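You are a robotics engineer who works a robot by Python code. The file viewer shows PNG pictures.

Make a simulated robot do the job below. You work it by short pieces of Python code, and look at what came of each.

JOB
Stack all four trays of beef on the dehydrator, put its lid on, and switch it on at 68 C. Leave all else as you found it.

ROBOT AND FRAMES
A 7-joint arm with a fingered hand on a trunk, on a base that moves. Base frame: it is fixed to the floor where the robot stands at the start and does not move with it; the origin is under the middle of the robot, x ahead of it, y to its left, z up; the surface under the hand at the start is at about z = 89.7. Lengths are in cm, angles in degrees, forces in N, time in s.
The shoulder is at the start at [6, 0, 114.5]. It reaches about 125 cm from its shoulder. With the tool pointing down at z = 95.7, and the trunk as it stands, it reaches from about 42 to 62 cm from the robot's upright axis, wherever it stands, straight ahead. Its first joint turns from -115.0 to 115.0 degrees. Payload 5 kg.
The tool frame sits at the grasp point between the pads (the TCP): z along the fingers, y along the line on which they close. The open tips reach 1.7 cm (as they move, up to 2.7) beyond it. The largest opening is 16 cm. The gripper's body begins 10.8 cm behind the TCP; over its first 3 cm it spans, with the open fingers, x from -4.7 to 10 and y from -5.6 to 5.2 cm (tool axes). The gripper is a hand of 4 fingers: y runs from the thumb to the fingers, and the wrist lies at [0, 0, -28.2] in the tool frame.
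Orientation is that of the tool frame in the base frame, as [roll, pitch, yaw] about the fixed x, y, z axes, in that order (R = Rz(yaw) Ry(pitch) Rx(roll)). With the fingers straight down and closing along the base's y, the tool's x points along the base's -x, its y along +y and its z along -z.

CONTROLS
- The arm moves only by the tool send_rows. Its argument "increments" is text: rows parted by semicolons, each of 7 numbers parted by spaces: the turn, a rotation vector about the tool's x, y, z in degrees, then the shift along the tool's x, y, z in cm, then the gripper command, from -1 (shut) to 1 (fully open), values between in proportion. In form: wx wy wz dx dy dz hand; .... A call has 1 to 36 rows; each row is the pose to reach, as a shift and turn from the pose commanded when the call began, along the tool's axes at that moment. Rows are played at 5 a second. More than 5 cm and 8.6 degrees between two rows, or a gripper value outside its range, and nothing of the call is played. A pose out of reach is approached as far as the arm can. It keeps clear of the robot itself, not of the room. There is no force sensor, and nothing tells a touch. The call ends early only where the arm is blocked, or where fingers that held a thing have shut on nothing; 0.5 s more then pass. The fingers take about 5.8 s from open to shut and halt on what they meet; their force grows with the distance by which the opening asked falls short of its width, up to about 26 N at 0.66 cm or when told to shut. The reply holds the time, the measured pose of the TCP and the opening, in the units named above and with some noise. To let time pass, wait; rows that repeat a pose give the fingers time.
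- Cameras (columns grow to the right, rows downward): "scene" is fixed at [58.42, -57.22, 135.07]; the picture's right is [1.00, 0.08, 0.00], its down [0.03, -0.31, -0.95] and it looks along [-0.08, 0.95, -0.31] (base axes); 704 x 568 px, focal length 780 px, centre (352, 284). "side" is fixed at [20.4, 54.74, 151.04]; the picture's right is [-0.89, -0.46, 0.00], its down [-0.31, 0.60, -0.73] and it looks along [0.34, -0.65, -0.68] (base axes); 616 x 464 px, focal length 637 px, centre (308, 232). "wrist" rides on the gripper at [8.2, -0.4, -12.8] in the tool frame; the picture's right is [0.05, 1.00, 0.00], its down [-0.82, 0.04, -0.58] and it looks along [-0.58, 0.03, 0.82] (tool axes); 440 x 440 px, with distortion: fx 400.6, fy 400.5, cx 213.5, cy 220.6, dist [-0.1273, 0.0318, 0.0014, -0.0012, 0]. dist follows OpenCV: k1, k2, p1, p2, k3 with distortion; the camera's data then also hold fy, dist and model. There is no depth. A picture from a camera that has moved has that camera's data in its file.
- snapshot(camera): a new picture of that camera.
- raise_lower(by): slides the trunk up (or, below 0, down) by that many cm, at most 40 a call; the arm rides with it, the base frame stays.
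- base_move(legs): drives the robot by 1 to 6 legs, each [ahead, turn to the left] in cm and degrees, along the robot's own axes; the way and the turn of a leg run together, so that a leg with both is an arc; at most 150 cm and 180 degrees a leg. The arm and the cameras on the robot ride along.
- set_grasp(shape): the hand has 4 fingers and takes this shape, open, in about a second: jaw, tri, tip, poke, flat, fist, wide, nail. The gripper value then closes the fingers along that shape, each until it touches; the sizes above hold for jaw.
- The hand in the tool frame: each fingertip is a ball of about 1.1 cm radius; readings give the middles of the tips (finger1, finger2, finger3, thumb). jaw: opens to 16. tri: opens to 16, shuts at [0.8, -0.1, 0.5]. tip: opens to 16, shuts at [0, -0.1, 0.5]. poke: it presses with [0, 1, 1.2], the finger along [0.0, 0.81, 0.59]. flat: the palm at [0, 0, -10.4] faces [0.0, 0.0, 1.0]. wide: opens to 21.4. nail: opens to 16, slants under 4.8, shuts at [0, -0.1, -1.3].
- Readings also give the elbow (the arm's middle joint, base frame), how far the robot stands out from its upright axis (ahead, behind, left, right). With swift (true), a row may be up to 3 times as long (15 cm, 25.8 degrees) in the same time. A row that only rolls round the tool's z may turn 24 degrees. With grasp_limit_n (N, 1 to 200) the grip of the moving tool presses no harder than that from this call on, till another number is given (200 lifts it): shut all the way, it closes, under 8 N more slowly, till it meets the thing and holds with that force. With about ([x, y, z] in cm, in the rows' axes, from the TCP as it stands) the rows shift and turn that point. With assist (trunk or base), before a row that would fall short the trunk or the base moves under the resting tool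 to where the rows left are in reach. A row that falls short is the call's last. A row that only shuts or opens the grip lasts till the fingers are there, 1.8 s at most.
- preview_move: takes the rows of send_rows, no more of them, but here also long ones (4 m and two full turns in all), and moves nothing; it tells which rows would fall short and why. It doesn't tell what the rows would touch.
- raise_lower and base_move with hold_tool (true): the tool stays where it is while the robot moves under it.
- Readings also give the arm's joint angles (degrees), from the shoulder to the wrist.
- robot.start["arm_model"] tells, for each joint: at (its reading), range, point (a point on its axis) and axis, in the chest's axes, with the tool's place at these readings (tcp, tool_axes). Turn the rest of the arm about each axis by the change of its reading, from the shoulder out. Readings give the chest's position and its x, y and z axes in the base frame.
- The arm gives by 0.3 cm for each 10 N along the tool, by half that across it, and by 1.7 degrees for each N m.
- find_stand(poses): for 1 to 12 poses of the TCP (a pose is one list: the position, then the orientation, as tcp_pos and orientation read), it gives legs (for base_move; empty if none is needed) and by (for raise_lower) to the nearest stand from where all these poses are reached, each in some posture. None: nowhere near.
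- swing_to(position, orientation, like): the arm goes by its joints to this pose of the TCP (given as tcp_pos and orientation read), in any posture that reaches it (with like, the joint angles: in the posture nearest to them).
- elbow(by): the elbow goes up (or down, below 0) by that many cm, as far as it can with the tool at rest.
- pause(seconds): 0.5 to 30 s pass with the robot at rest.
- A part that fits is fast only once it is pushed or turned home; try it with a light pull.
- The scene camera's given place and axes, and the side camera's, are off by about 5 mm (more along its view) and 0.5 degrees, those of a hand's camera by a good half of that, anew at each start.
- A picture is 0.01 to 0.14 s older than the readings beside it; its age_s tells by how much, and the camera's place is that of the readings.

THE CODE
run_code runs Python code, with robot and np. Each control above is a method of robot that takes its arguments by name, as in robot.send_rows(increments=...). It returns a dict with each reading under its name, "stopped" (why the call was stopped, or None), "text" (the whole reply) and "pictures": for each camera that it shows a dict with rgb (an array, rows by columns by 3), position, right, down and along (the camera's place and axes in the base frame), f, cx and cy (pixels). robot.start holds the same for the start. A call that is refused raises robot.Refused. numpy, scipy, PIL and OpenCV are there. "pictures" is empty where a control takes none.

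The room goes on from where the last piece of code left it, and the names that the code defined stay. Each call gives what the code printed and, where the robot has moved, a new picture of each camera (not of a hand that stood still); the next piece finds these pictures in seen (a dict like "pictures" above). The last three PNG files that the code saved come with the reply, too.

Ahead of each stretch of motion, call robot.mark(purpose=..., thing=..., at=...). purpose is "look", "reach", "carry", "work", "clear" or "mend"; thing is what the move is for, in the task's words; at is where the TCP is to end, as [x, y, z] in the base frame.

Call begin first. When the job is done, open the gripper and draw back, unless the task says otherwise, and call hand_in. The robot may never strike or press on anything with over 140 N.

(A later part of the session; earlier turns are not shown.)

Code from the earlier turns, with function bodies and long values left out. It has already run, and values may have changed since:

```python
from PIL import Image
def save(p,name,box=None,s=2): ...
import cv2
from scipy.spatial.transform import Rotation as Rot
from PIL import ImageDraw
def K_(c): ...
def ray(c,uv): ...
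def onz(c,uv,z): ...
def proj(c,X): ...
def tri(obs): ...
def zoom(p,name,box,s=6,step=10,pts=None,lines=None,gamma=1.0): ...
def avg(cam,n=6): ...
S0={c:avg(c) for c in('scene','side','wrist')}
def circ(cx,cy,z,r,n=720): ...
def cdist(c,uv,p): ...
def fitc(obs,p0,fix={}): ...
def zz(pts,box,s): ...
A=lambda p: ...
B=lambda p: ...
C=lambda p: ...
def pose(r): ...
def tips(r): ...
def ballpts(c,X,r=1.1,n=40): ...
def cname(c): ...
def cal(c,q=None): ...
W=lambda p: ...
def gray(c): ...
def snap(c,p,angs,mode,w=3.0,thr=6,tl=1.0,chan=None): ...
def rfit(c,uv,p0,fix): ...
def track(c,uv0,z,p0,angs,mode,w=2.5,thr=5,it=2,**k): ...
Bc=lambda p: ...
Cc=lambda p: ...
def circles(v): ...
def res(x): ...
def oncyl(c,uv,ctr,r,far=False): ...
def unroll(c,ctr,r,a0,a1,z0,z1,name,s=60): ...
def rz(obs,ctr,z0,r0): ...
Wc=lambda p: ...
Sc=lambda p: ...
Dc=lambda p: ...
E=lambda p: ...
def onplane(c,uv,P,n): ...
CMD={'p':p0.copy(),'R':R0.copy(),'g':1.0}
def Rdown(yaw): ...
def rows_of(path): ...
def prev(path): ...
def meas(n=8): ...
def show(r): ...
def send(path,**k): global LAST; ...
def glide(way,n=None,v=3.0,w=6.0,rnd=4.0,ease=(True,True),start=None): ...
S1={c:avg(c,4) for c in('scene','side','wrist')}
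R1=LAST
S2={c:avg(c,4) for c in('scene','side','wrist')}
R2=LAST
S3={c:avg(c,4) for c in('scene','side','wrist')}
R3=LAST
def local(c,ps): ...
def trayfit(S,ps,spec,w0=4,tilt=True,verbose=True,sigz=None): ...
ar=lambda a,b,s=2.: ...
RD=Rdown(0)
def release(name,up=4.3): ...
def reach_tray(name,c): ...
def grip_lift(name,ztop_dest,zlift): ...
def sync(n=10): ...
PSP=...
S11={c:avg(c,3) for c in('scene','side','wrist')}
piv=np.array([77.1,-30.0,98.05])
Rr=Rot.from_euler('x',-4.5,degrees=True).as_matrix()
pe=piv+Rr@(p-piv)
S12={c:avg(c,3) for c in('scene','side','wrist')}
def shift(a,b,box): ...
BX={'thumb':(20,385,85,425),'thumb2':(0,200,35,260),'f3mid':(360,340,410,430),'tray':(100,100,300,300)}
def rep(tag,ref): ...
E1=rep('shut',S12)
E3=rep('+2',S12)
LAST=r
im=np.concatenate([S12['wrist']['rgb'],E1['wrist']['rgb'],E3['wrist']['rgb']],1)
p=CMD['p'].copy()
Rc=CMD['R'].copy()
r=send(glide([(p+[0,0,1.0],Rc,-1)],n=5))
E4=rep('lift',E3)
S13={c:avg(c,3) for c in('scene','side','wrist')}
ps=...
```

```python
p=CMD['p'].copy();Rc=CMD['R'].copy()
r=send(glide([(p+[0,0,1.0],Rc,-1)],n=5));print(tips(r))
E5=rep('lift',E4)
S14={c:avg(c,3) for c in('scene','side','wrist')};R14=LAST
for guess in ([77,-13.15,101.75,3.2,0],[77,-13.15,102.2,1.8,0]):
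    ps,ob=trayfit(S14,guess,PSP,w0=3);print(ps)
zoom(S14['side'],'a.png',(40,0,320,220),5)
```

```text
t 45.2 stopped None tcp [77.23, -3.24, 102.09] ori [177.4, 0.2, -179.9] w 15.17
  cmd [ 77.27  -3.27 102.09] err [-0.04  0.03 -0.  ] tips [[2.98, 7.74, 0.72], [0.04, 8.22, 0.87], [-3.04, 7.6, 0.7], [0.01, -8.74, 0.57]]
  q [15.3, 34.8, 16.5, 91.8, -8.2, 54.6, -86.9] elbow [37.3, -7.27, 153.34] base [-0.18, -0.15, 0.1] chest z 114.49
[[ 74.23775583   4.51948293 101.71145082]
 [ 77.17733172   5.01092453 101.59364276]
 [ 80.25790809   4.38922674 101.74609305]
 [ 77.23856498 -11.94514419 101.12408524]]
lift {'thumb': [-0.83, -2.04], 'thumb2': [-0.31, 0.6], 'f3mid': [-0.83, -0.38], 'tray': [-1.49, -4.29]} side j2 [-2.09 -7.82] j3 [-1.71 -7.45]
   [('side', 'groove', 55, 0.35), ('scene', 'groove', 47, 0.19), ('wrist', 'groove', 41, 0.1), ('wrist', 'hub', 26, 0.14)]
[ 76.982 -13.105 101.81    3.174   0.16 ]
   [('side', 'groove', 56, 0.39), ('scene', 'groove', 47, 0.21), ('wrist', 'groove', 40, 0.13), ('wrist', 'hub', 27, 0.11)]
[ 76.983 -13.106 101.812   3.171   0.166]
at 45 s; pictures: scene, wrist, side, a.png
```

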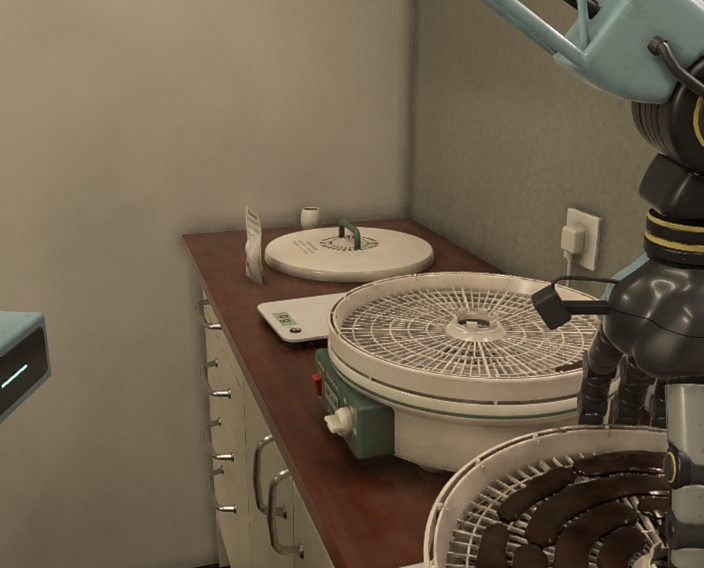

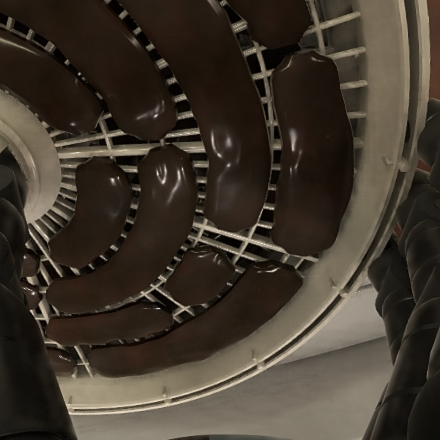

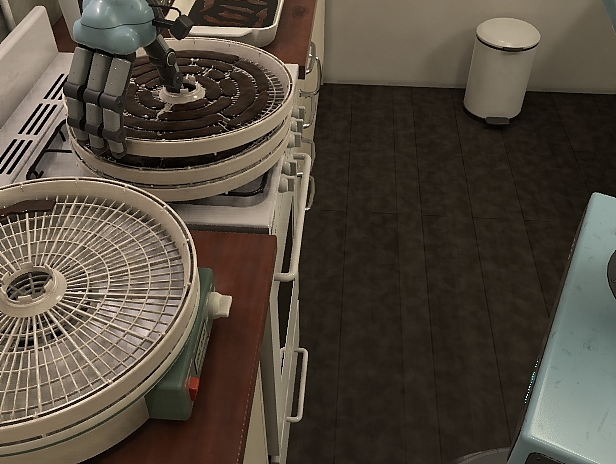

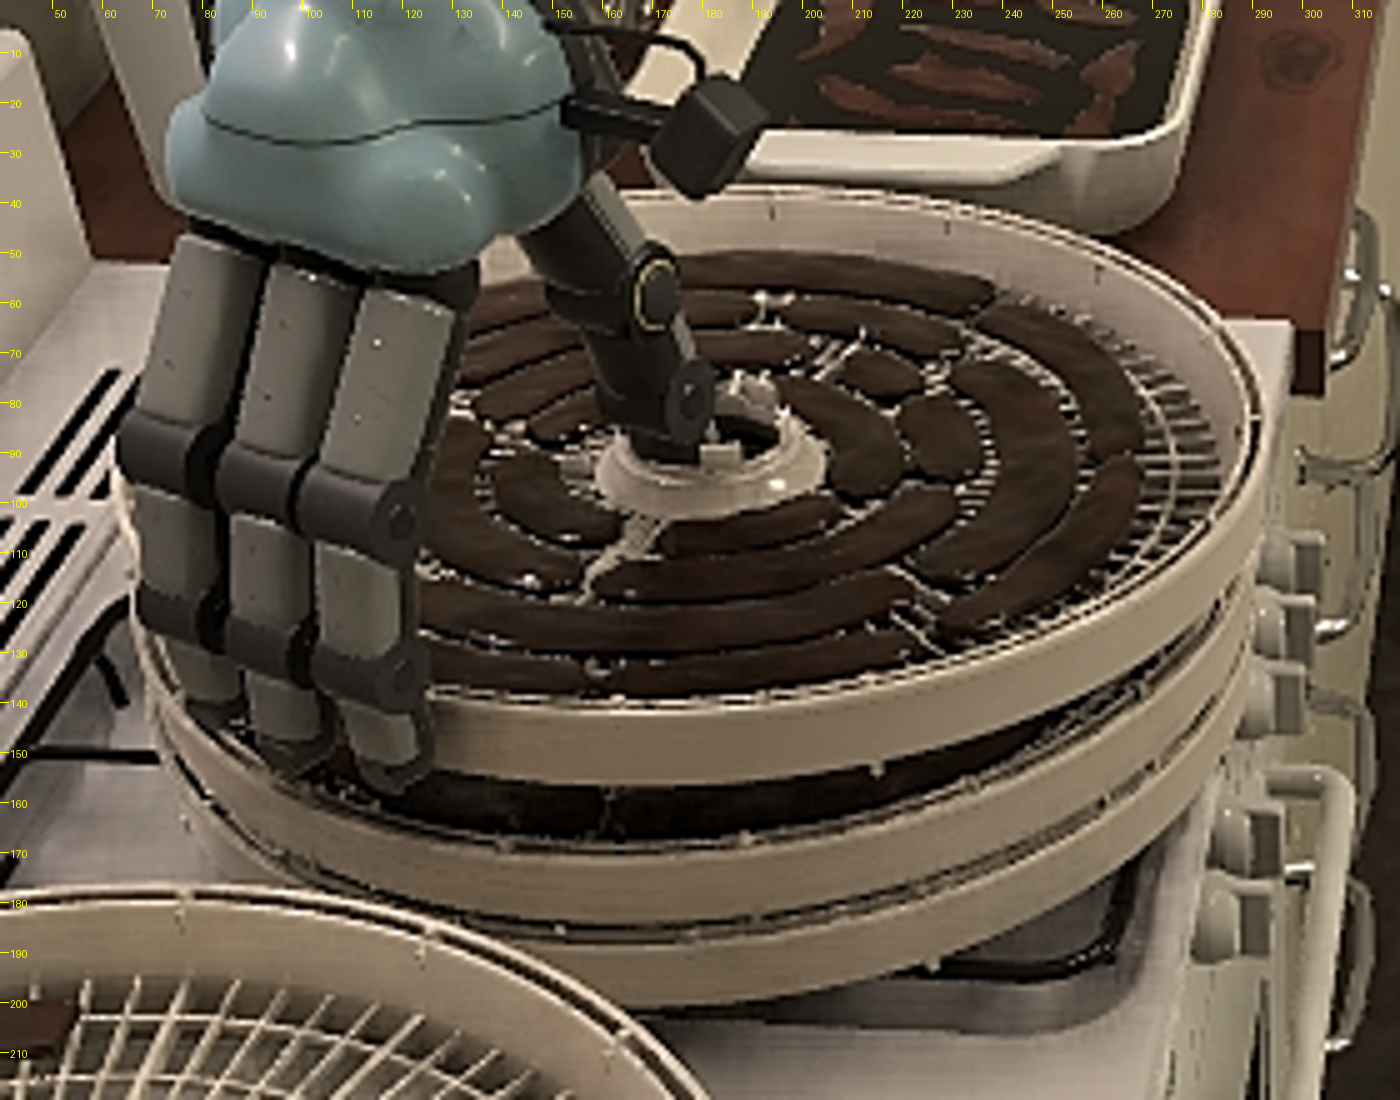

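```python
robot.mark(purpose='mend',thing='second tray of beef',at=[77.0,-12.9,101.0])
piv=np.array([77.0,-30.0,98.05]);p=CMD['p'].copy();Rc=CMD['R'].copy()
Rr=Rot.from_euler('x',-3.2,degrees=True).as_matrix()
pe=piv+Rr@(p-piv);print(pe)
r=send(glide([(pe,RD,-1)],n=5)+[(pe,RD,0.5)])
S15={c:avg(c,3) for c in('scene','side','wrist')}
ps,ob=trayfit(S15,[77,-13.0,100.79,0,0],PSP,w0=3);print(ps);c2=ps[:3].copy()
gw=lambda w: w/21.4*2-1
CMD['g']=0.5
path=glide([(pe+[0,0,3.2],RD,0.5)],n=3,ease=(True,False))
path+=[(a,b,gw(6.8)) for a,b,c in glide([([c2[0],c2[1]+0.1,104.0],RD,0)],n=15,ease=(False,True),start=path[-1])]
r=send(path);print(tips(r))
```

```text
[ 77.26579204  -3.08354906 100.59525402]
t 47.9 stopped None tcp [77.26, -3.14, 100.63] ori [-179.9, 0.0, -180.0] w 15.97
  cmd [ 77.27  -3.08 100.6 ] err [-0.01 -0.06  0.03] tips [[2.93, 9.06, 0.57], [0.02, 9.01, 0.59], [-2.99, 9.0, 0.64], [0.0, -9.29, 0.43]]
  q [12.9, 35.5, 14.9, 92.5, -10.8, 53.4, -84.2] elbow [37.86, -6.22, 152.82] base [-0.18, -0.15, 0.1] chest z 114.49
   [('side', 'groove', 72, 0.19), ('scene', 'groove', 45, 0.47), ('wrist', 'groove', 40, 0.19), ('wrist', 'hub', 26, 0.09)]
[ 76.959 -13.151 100.788   0.167   0.018]
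t 51.8 stopped None tcp [76.94, -13.01, 104.01] ori [-179.9, 0.0, -180.0] w 6.81
  cmd [ 76.96 -13.05 104.  ] err [-0.02  0.04  0.01] tips [[2.92, 4.42, 0.75], [0.0, 4.47, 0.61], [-3.05, 4.47, 0.6], [0.08, -4.65, 0.42]]
  q [20.7, 34.3, 14.8, 89.5, -9.9, 57.4, -93.0] elbow [35.87, -9.91, 153.38] base [-0.18, -0.15, 0.1] chest z 114.49
[[ 74.02        -8.59131573 103.25228679]
 [ 76.94        -8.54107146 103.39219931]
 [ 79.99        -8.54105401 103.4021993 ]
 [ 76.86       -17.66072596 103.59811642]]
at 52 s; pictures: scene, wrist, side
```

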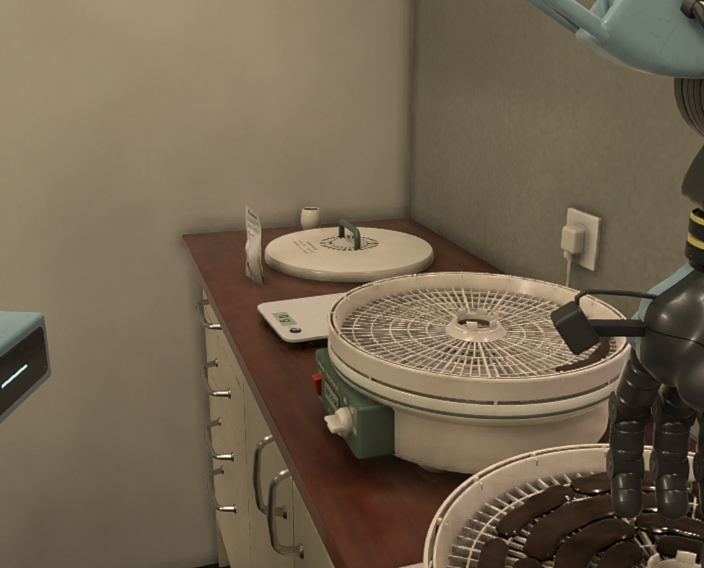

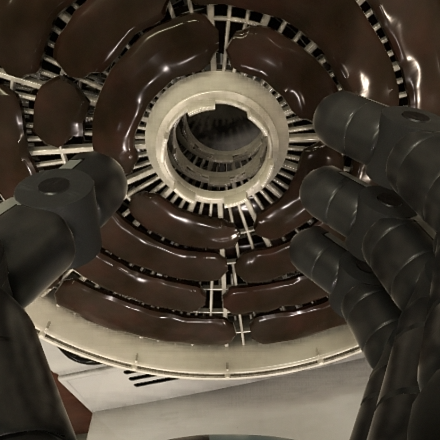

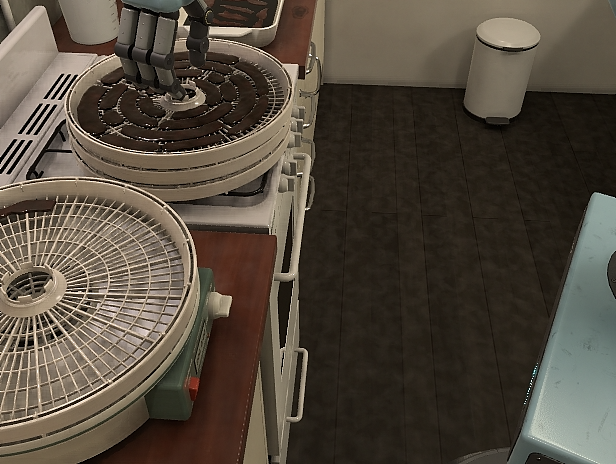

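```python
S16={c:avg(c,3) for c in('scene','side','wrist')};R16=LAST
ps,ob=trayfit(S16,[*c2,0,0],[('wrist','groove',ar(-45,35,1)),('wrist','hub',ar(0,360,3))],w0=3,tilt=False);print(ps)
zoom(S16['wrist'],'a.png',(100,20,340,260),5,gamma=.7)
r=send(glide([([ps[0],ps[1]+0.05,100.79+0.15],RD,gw(6.8))],n=6));print(tips(r))
zoom(avg('wrist',3),'b.png',(0,0,440,440),2.6,gamma=.6,step=20)
```

```text
[('wrist', 'groove', 77, 0.09), ('wrist', 'hub', 98, 0.15)]
[ 76.852 -13.043 100.705   0.     -0.   ]
t 53.4 stopped None tcp [76.78, -13.02, 101.08] ori [-180.0, 0.0, -180.0] w 6.81
  cmd [ 76.85 -12.99 100.94] err [-0.07 -0.03  0.14] tips [[2.96, 4.39, 0.62], [0.0, 4.47, 0.61], [-3.05, 4.47, 0.6], [0.08, -4.65, 0.42]]
  q [20.6, 35.8, 14.6, 91.0, -10.4, 54.5, -92.6] elbow [36.64, -10.56, 152.38] base [-0.18, -0.15, 0.1] chest z 114.5
[[ 73.82  -8.63 100.46]
 [ 76.78  -8.55 100.47]
 [ 79.83  -8.55 100.48]
 [ 76.7  -17.67 100.66]]
at 53 s; pictures: scene, wrist, side, a.png, b.png
```

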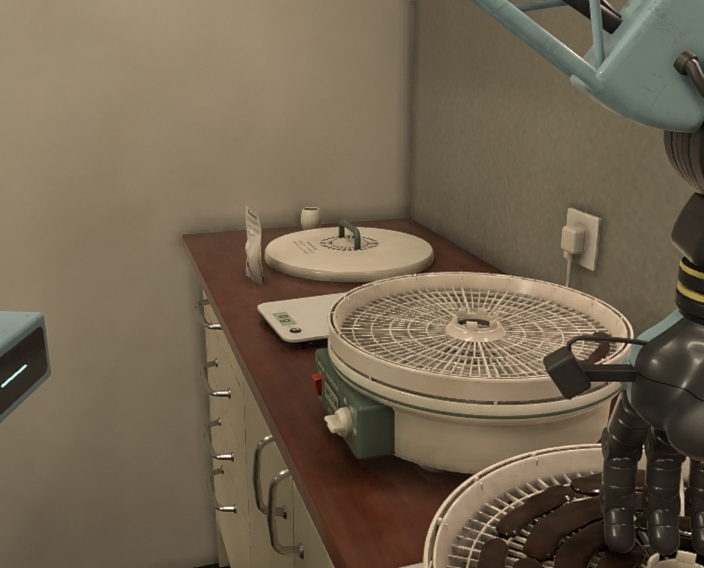

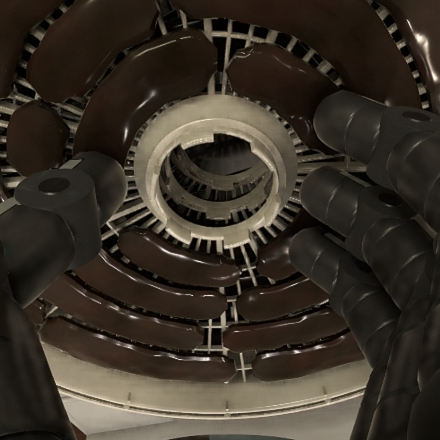

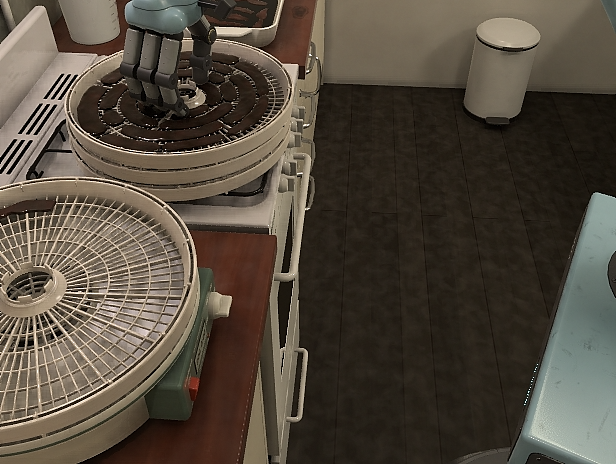

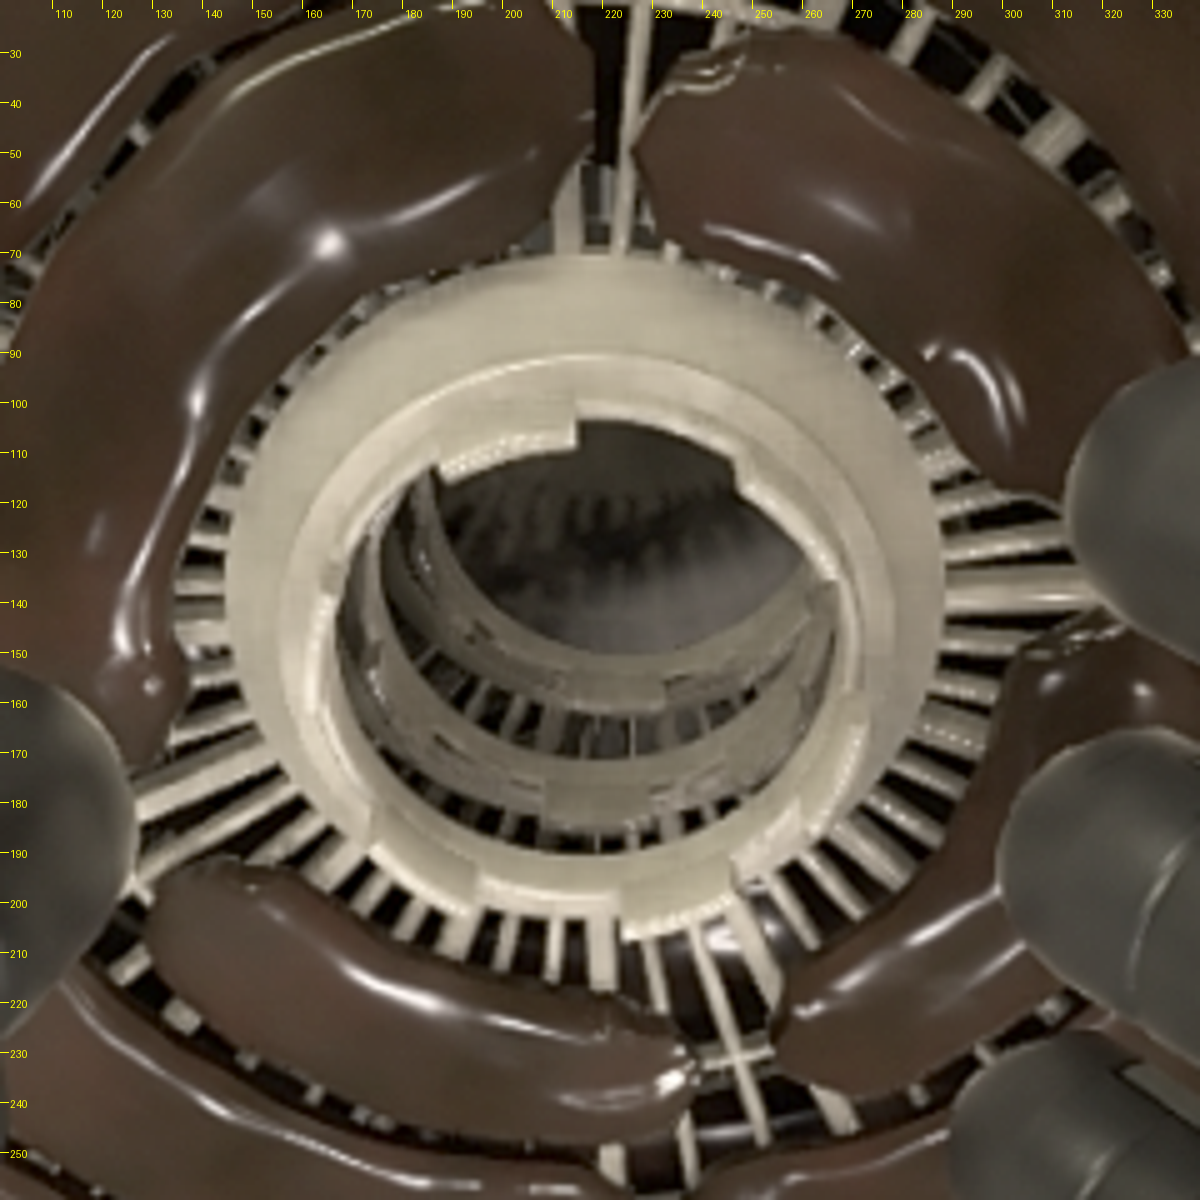

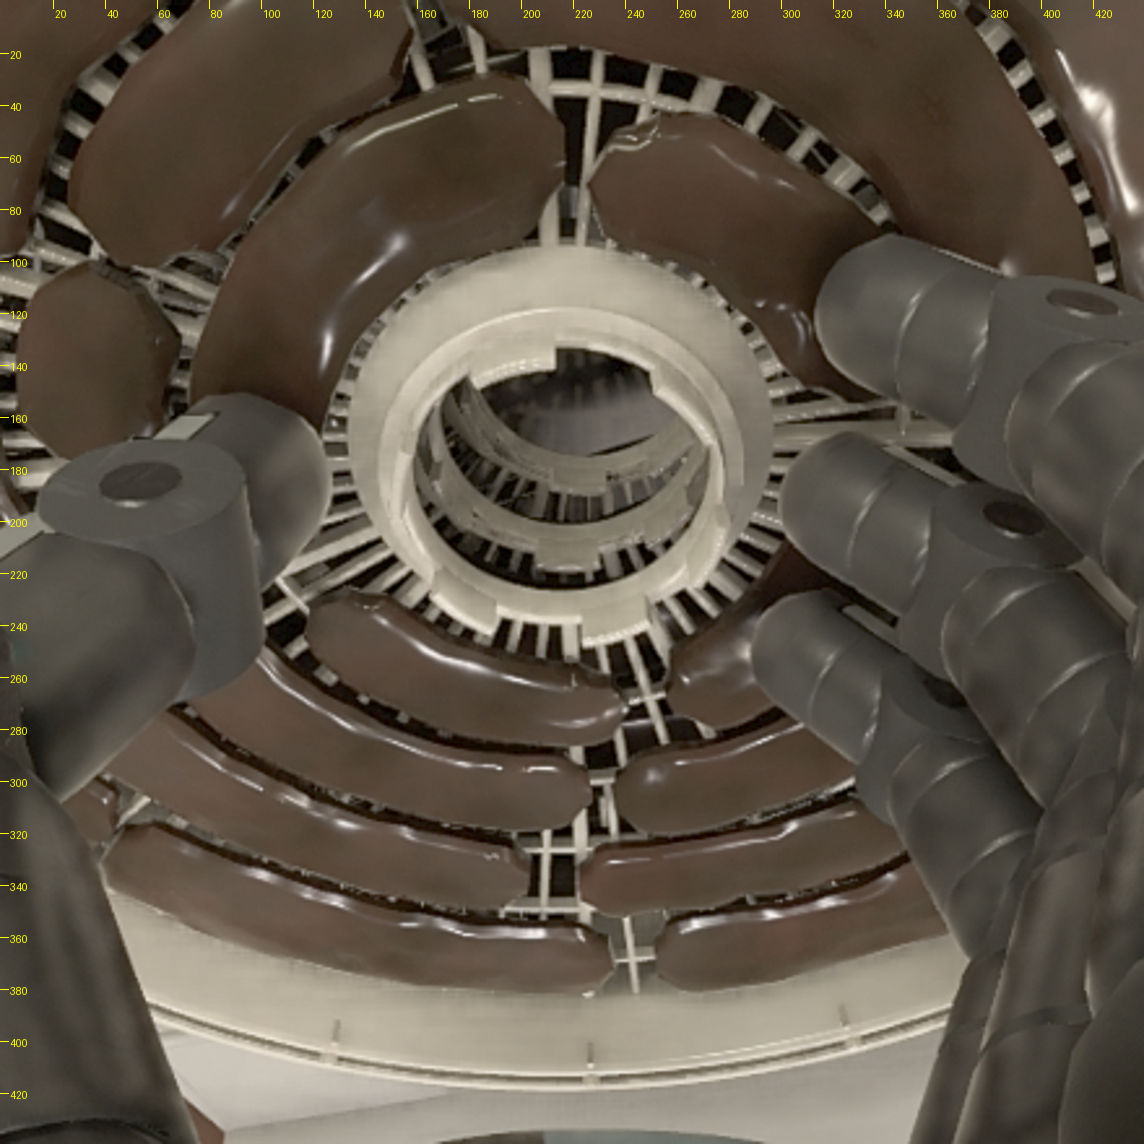

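```python
S17={c:avg(c,3) for c in('scene','side','wrist')}
p=CMD['p'].copy()
r=send([(p,RD,-1)]);print(tips(r))
r=robot.pause(seconds=1.5);LAST=r;show(r);print(tips(r))
S18={c:avg(c,3) for c in('scene','side','wrist')};R18=LAST
HSP=[('wrist','groove',ar(-35,30,1)),('wrist','hub',ar(150,240,3)),('side','groove',np.r_[ar(130,290),ar(10,60)]),('scene','groove',ar(100,200))]
ps,ob=trayfit(S18,[76.9,-13.1,100.79,0,0],HSP,w0=3);print(ps, np.linalg.norm(tips(r)[:,:2]-ps[:2],axis=1))
zoom(S18['wrist'],'b.png',(0,0,440,440),2.6,gamma=.6,step=20)
```

```text
t 56.3 stopped None tcp [76.78, -13.04, 101.23] ori [179.9, 0.0, -179.9] w 3.9
  cmd [ 76.85 -12.99 100.94] err [-0.07 -0.05  0.29] tips [[3.01, 1.86, 0.69], [0.08, 3.54, 0.63], [-3.01, 2.34, 0.74], [0.02, -3.82, 0.38]]
  q [20.5, 35.8, 14.6, 91.0, -10.3, 54.6, -92.6] elbow [36.64, -10.56, 152.38] base [-0.18, -0.15, 0.1] chest z 114.49
[[ 73.76675618 -11.18405483 100.54324736]
 [ 76.69381975  -9.49905085 100.60617942]
 [ 79.7859091  -10.69346215 100.4940852 ]
 [ 76.76666602 -16.85936005 100.84333342]]
t 57.8 stopped None tcp [76.78, -13.03, 101.24] ori [179.9, 0.0, -179.9] w 3.87
  cmd [ 76.85 -12.99 100.94] err [-0.07 -0.04  0.3 ] tips [[3.09, 1.83, 0.71], [0.08, 3.54, 0.63], [-3.01, 2.34, 0.74], [0.02, -3.82, 0.38]]
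  q [20.6, 35.8, 14.6, 91.0, -10.3, 54.6, -92.7] elbow [36.64, -10.56, 152.38] base [-0.18, -0.15, 0.1] chest z 114.49
[[ 73.6868086  -11.20415946 100.53319503]
 [ 76.69381975  -9.48905085 100.61617942]
 [ 79.7859091  -10.68346215 100.5040852 ]
 [ 76.76666602 -16.84936005 100.85333342]]
   [('wrist', 'groove', 60, 0.09), ('wrist', 'hub', 23, 0.85), ('side', 'groove', 84, 0.29), ('scene', 'groove', 41, 0.11)]
[ 77.007 -13.009 100.808  -0.079  -0.004] [3.77903696 3.53385397 3.62359795 3.84787288]
at 59 s; pictures: scene, wrist, side, b.png
```

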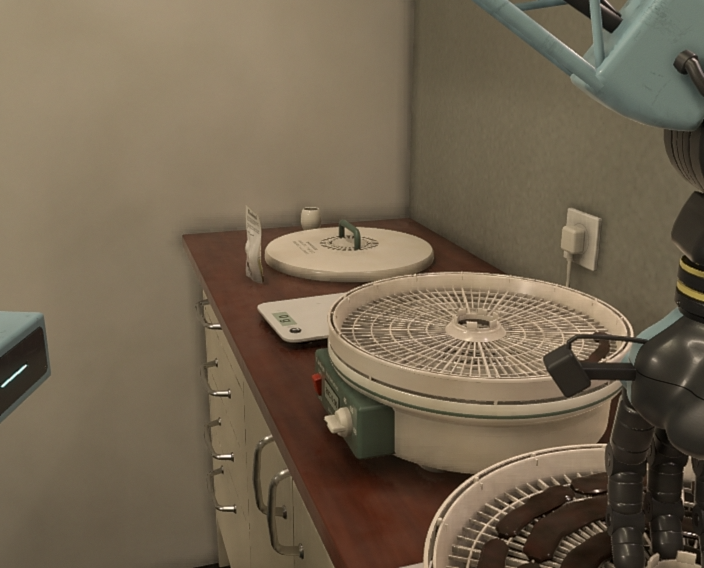

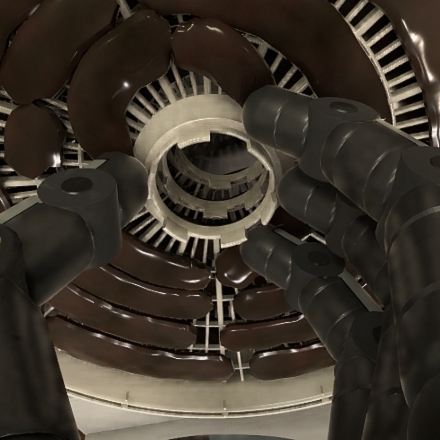

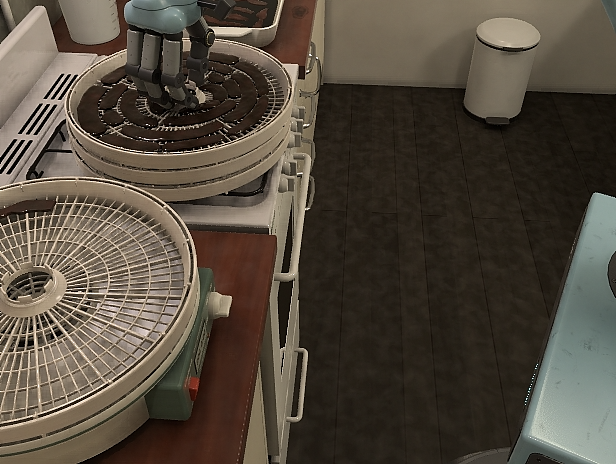

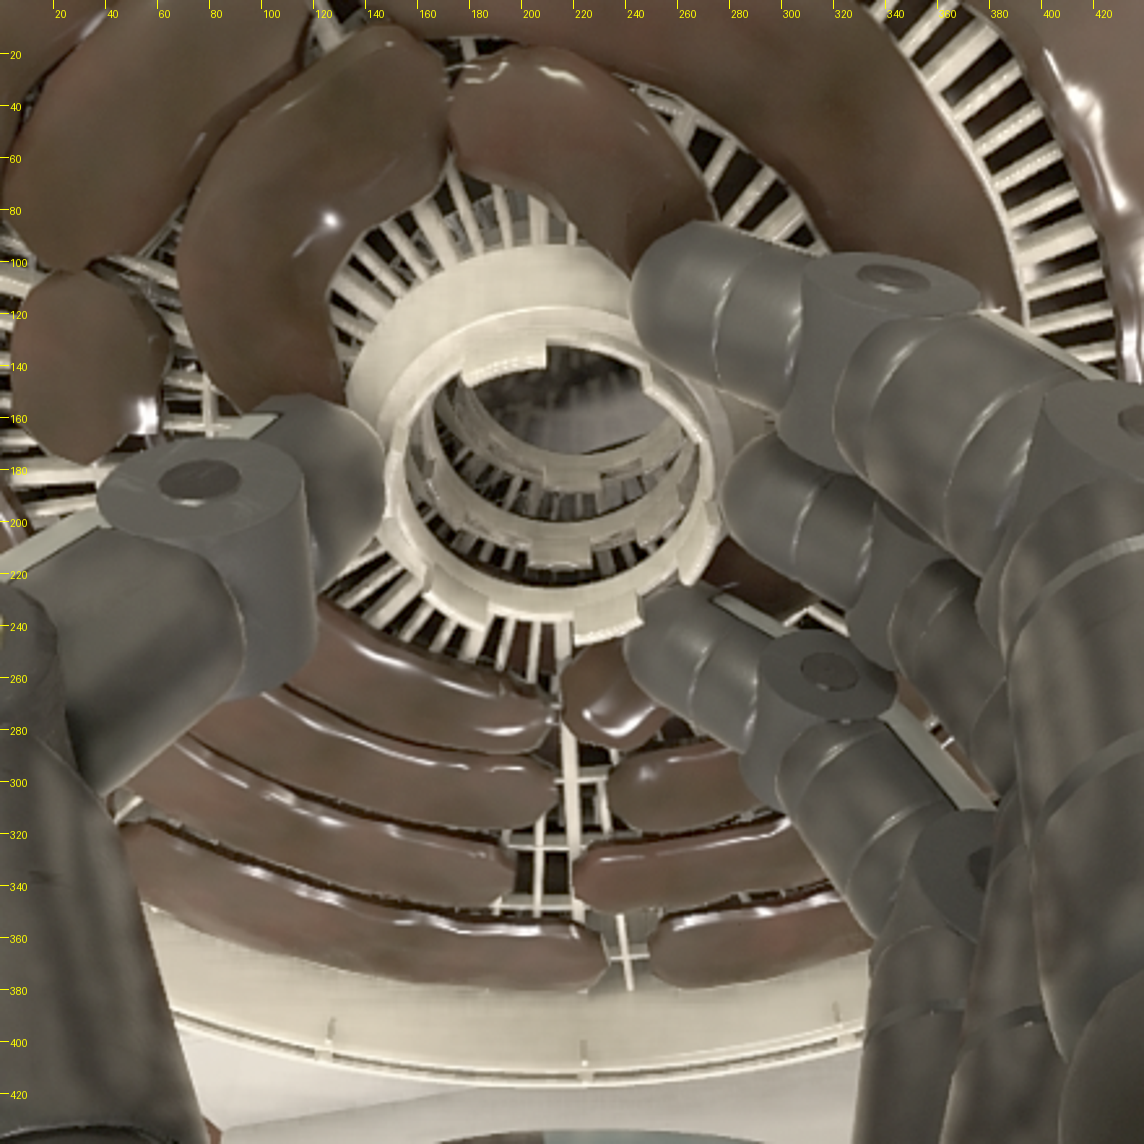

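```python
robot.mark(purpose='carry',thing='second tray of beef',at=[66.2,28.2,106.2])
p=CMD['p'].copy()
r=send(glide([(p+[0,0,1.3],RD,gw(1.0))],n=6,start=(p,RD,gw(1.0))));print(tips(r))
S19={c:avg(c,2) for c in('wrist','scene','side')};R19=LAST
for z in(100.8,101.75):
    ps,ob=trayfit(S19,[76.95,-13.05,z,0,0],HSP,w0=3);print(ps)
zoom(S19['wrist'],'b.png',(0,0,440,440),2.6,gamma=.6,step=20)
zoom(S19['side'],'a.png',(40,0,320,220),5)
```

```text
t 60.6 stopped None tcp [76.96, -12.99, 102.24] ori [-179.9, 0.1, -179.9] w 3.03
  cmd [ 76.85 -12.99 102.24] err [ 0.11  0.   -0.  ] tips [[3.05, 1.06, 0.49], [0.01, 2.99, 0.59], [-3.03, 1.68, 0.67], [0.04, -2.91, 0.31]]
  q [20.6, 35.2, 14.7, 90.5, -10.3, 55.6, -92.7] elbow [36.5, -10.39, 152.91] base [-0.18, -0.15, 0.1] chest z 114.49
[[ 73.90901918 -11.93618018 101.7428282 ]
 [ 76.94582215 -10.00105449 101.64476582]
 [ 79.98823515 -11.3058841  101.57235824]
 [ 76.92561215 -15.90060107 101.93501003]]
   [('wrist', 'groove', 61, 0.09), ('wrist', 'hub', 24, 0.19), ('side', 'groove', 85, 0.2), ('scene', 'groove', 40, 0.1)]
[ 76.998 -13.079 100.803   0.003  -0.11 ]
   [('wrist', 'groove', 8, 0.95), ('wrist', 'hub', 15, 0.85), ('side', 'groove', 71, 0.46), ('scene', 'groove', 16, 0.61)]
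[ 77.019 -13.207 101.531   0.495  -0.185]
at 61 s; pictures: scene, wrist, side, b.png, a.png
```

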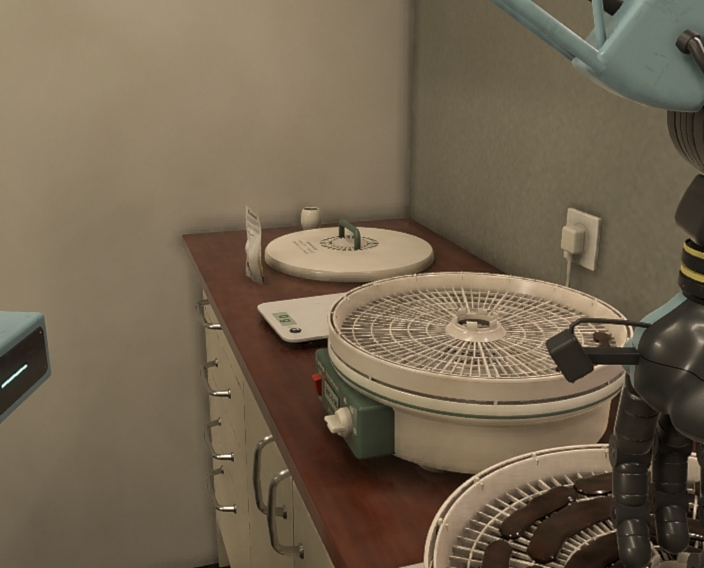

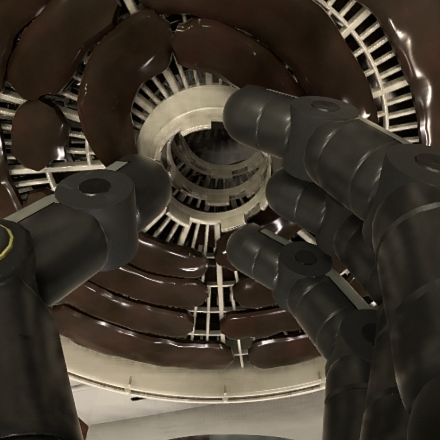

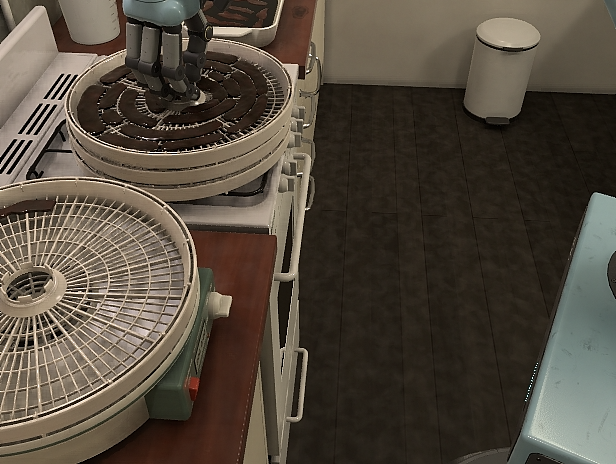

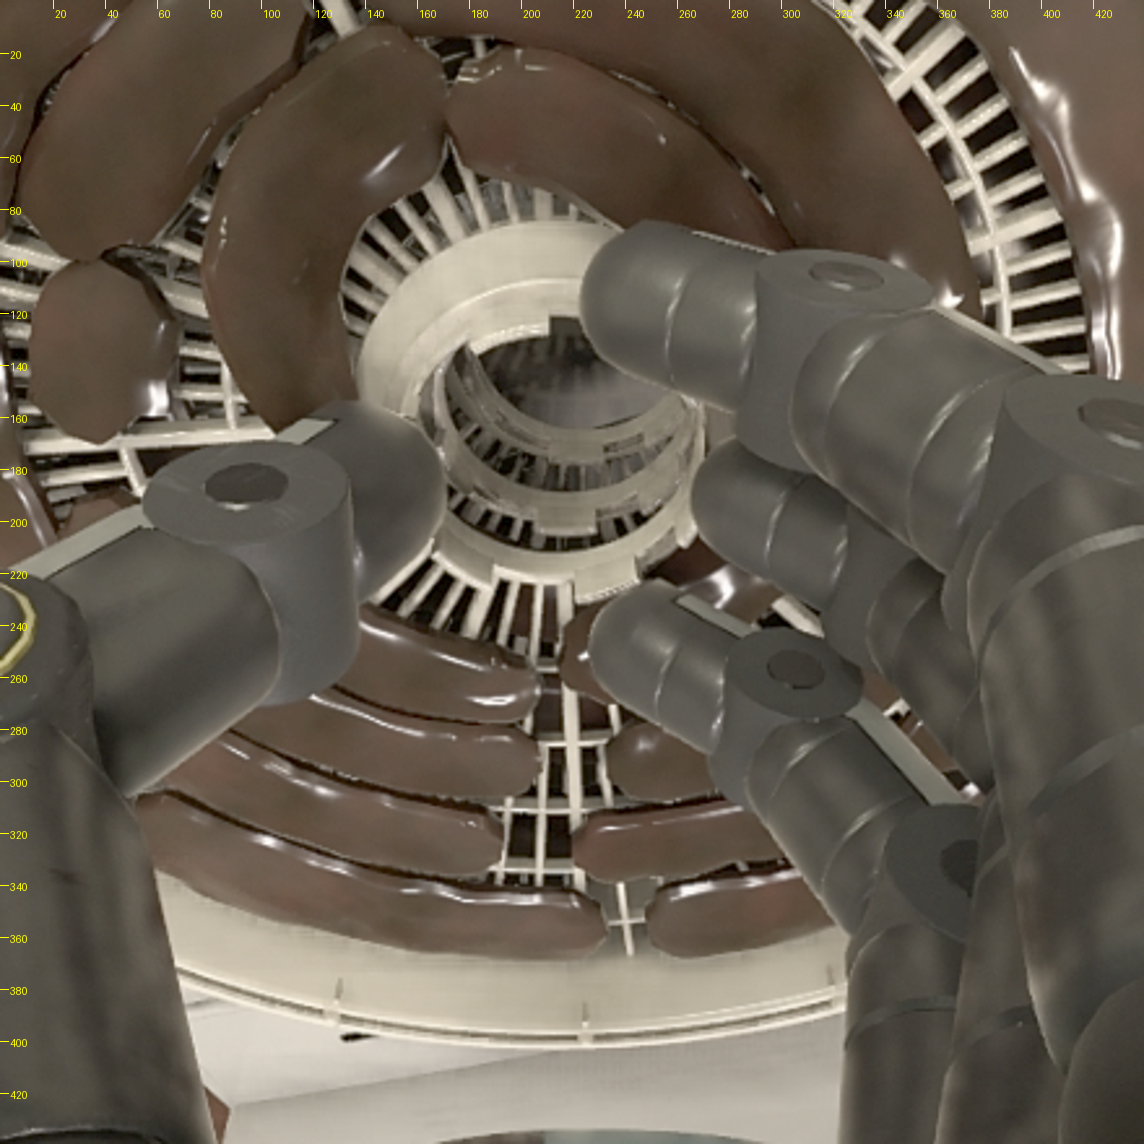

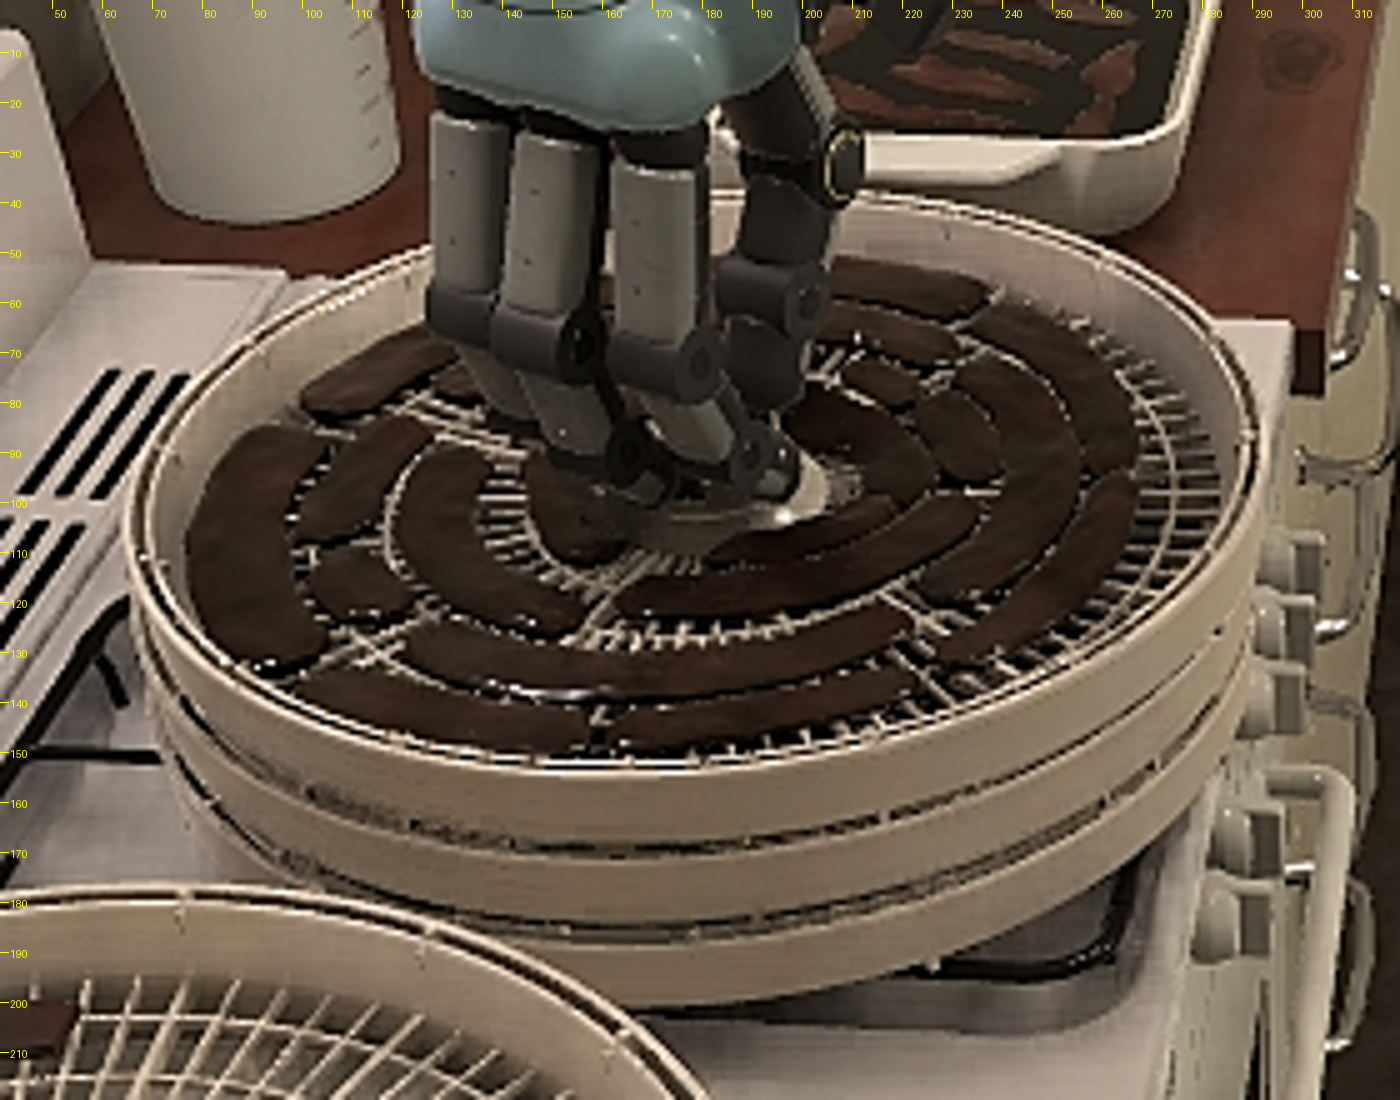

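```python
print(sync(5))
S20={c:avg(c,3) for c in('wrist','scene','side')}
# crops of finger1 in the side picture, rectified onto the tool's y-z plane
def rect(c,p,R,x,y0,y1,z0,z1,s=45,ft=None,gam=.6):
    y=np.arange(y0,y1,1/s);z=np.arange(z0,z1,1/s);Y,Z=np.meshgrid(y,z)
    X=p+np.stack([np.full(Y.shape,x),Y,Z],-1).reshape(-1,3)@R.T
    uv=proj(cal(c),X).reshape(*Y.shape,2).astype(np.float32)
    a=cv2.remap(c['rgb'],uv[...,0],uv[...,1],cv2.INTER_CUBIC);im=Image.fromarray((255*(a/255.)**gam).astype(np.uint8));d=ImageDraw.Draw(im)
    for k in range(int(np.ceil(y0)),int(y1)+1):
        d.text(((k-y0)*s,0),str(k),fill=(255,255,0))
        for m in range(int(np.ceil(z0)),int(z1)+1):
            d.ellipse([(k-y0)*s-1,(m-z0)*s-1,(k-y0)*s+1,(m-z0)*s+1],fill=(255,255,0));d.text((0,(m-z0)*s),str(m),fill=(255,255,0))
    if ft is not None: d.ellipse([(ft[1]-y0)*s-3,(ft[2]-z0)*s-3,(ft[1]-y0)*s+3,(ft[2]-z0)*s+3],fill=(255,0,0))
    return im
def row(ims,name):
    o=Image.new('RGB',(sum(i.width for i in ims),max(i.height for i in ims)));x=0
    for i in ims:o.paste(i,(x,0));x+=i.width
    o.save(name)
L=[(S1,R1),(S2,R2),(S0,robot.start),(S3,R3)]
row([rect(S['side'],*pose(Rr),4.2,5,12,-8,2.5,s=50,ft=Rr['fingertips'][0]) for S,Rr in L],'a.png')
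row([rect(S['side'],*pose(Rr),1.35,-12,-5,-8,2.5,s=50,ft=Rr['fingertips'][3]) for S,Rr in L],'b.png')
for S in (S11,S14):
    print('tray3',trayfit(S,[77.6,-12.7,98.05,0,0],[('side','groove',ar(115,175,1))],w0=2,tilt=False,sigz=.01)[0])
row([rect(S16['wrist'],*pose(R16),1.35,-9,-1,-7,2.5,s=50,ft=R16['fingertips'][3]),rect(S16['wrist'],*pose(R16),4.2,1,9,-7,2.5,s=50,ft=R16['fingertips'][0]),rect(S20['wrist'],*pose(R19),1.35,-8,0,-7,2.5,s=50)],'c.png')
```

```text
sync 5 [ 0.02  0.02 -0.01] [ 0.05 -0.03  0.03] rms 0.022
[[ 3.02  1.08  0.51]
 [ 0.03  3.    0.62]
 [-2.99  1.68  0.59]
 [ 0.   -2.91  0.3 ]]
   [('side', 'groove', 55, 0.09)]
tray3 [ 77.338 -12.824  98.05    0.      0.   ]
   [('side', 'groove', 57, 0.1)]
tray3 [ 77.329 -12.828  98.05    0.      0.   ]
at 61 s; pictures: scene, wrist, side, a.png, b.png, c.png
```

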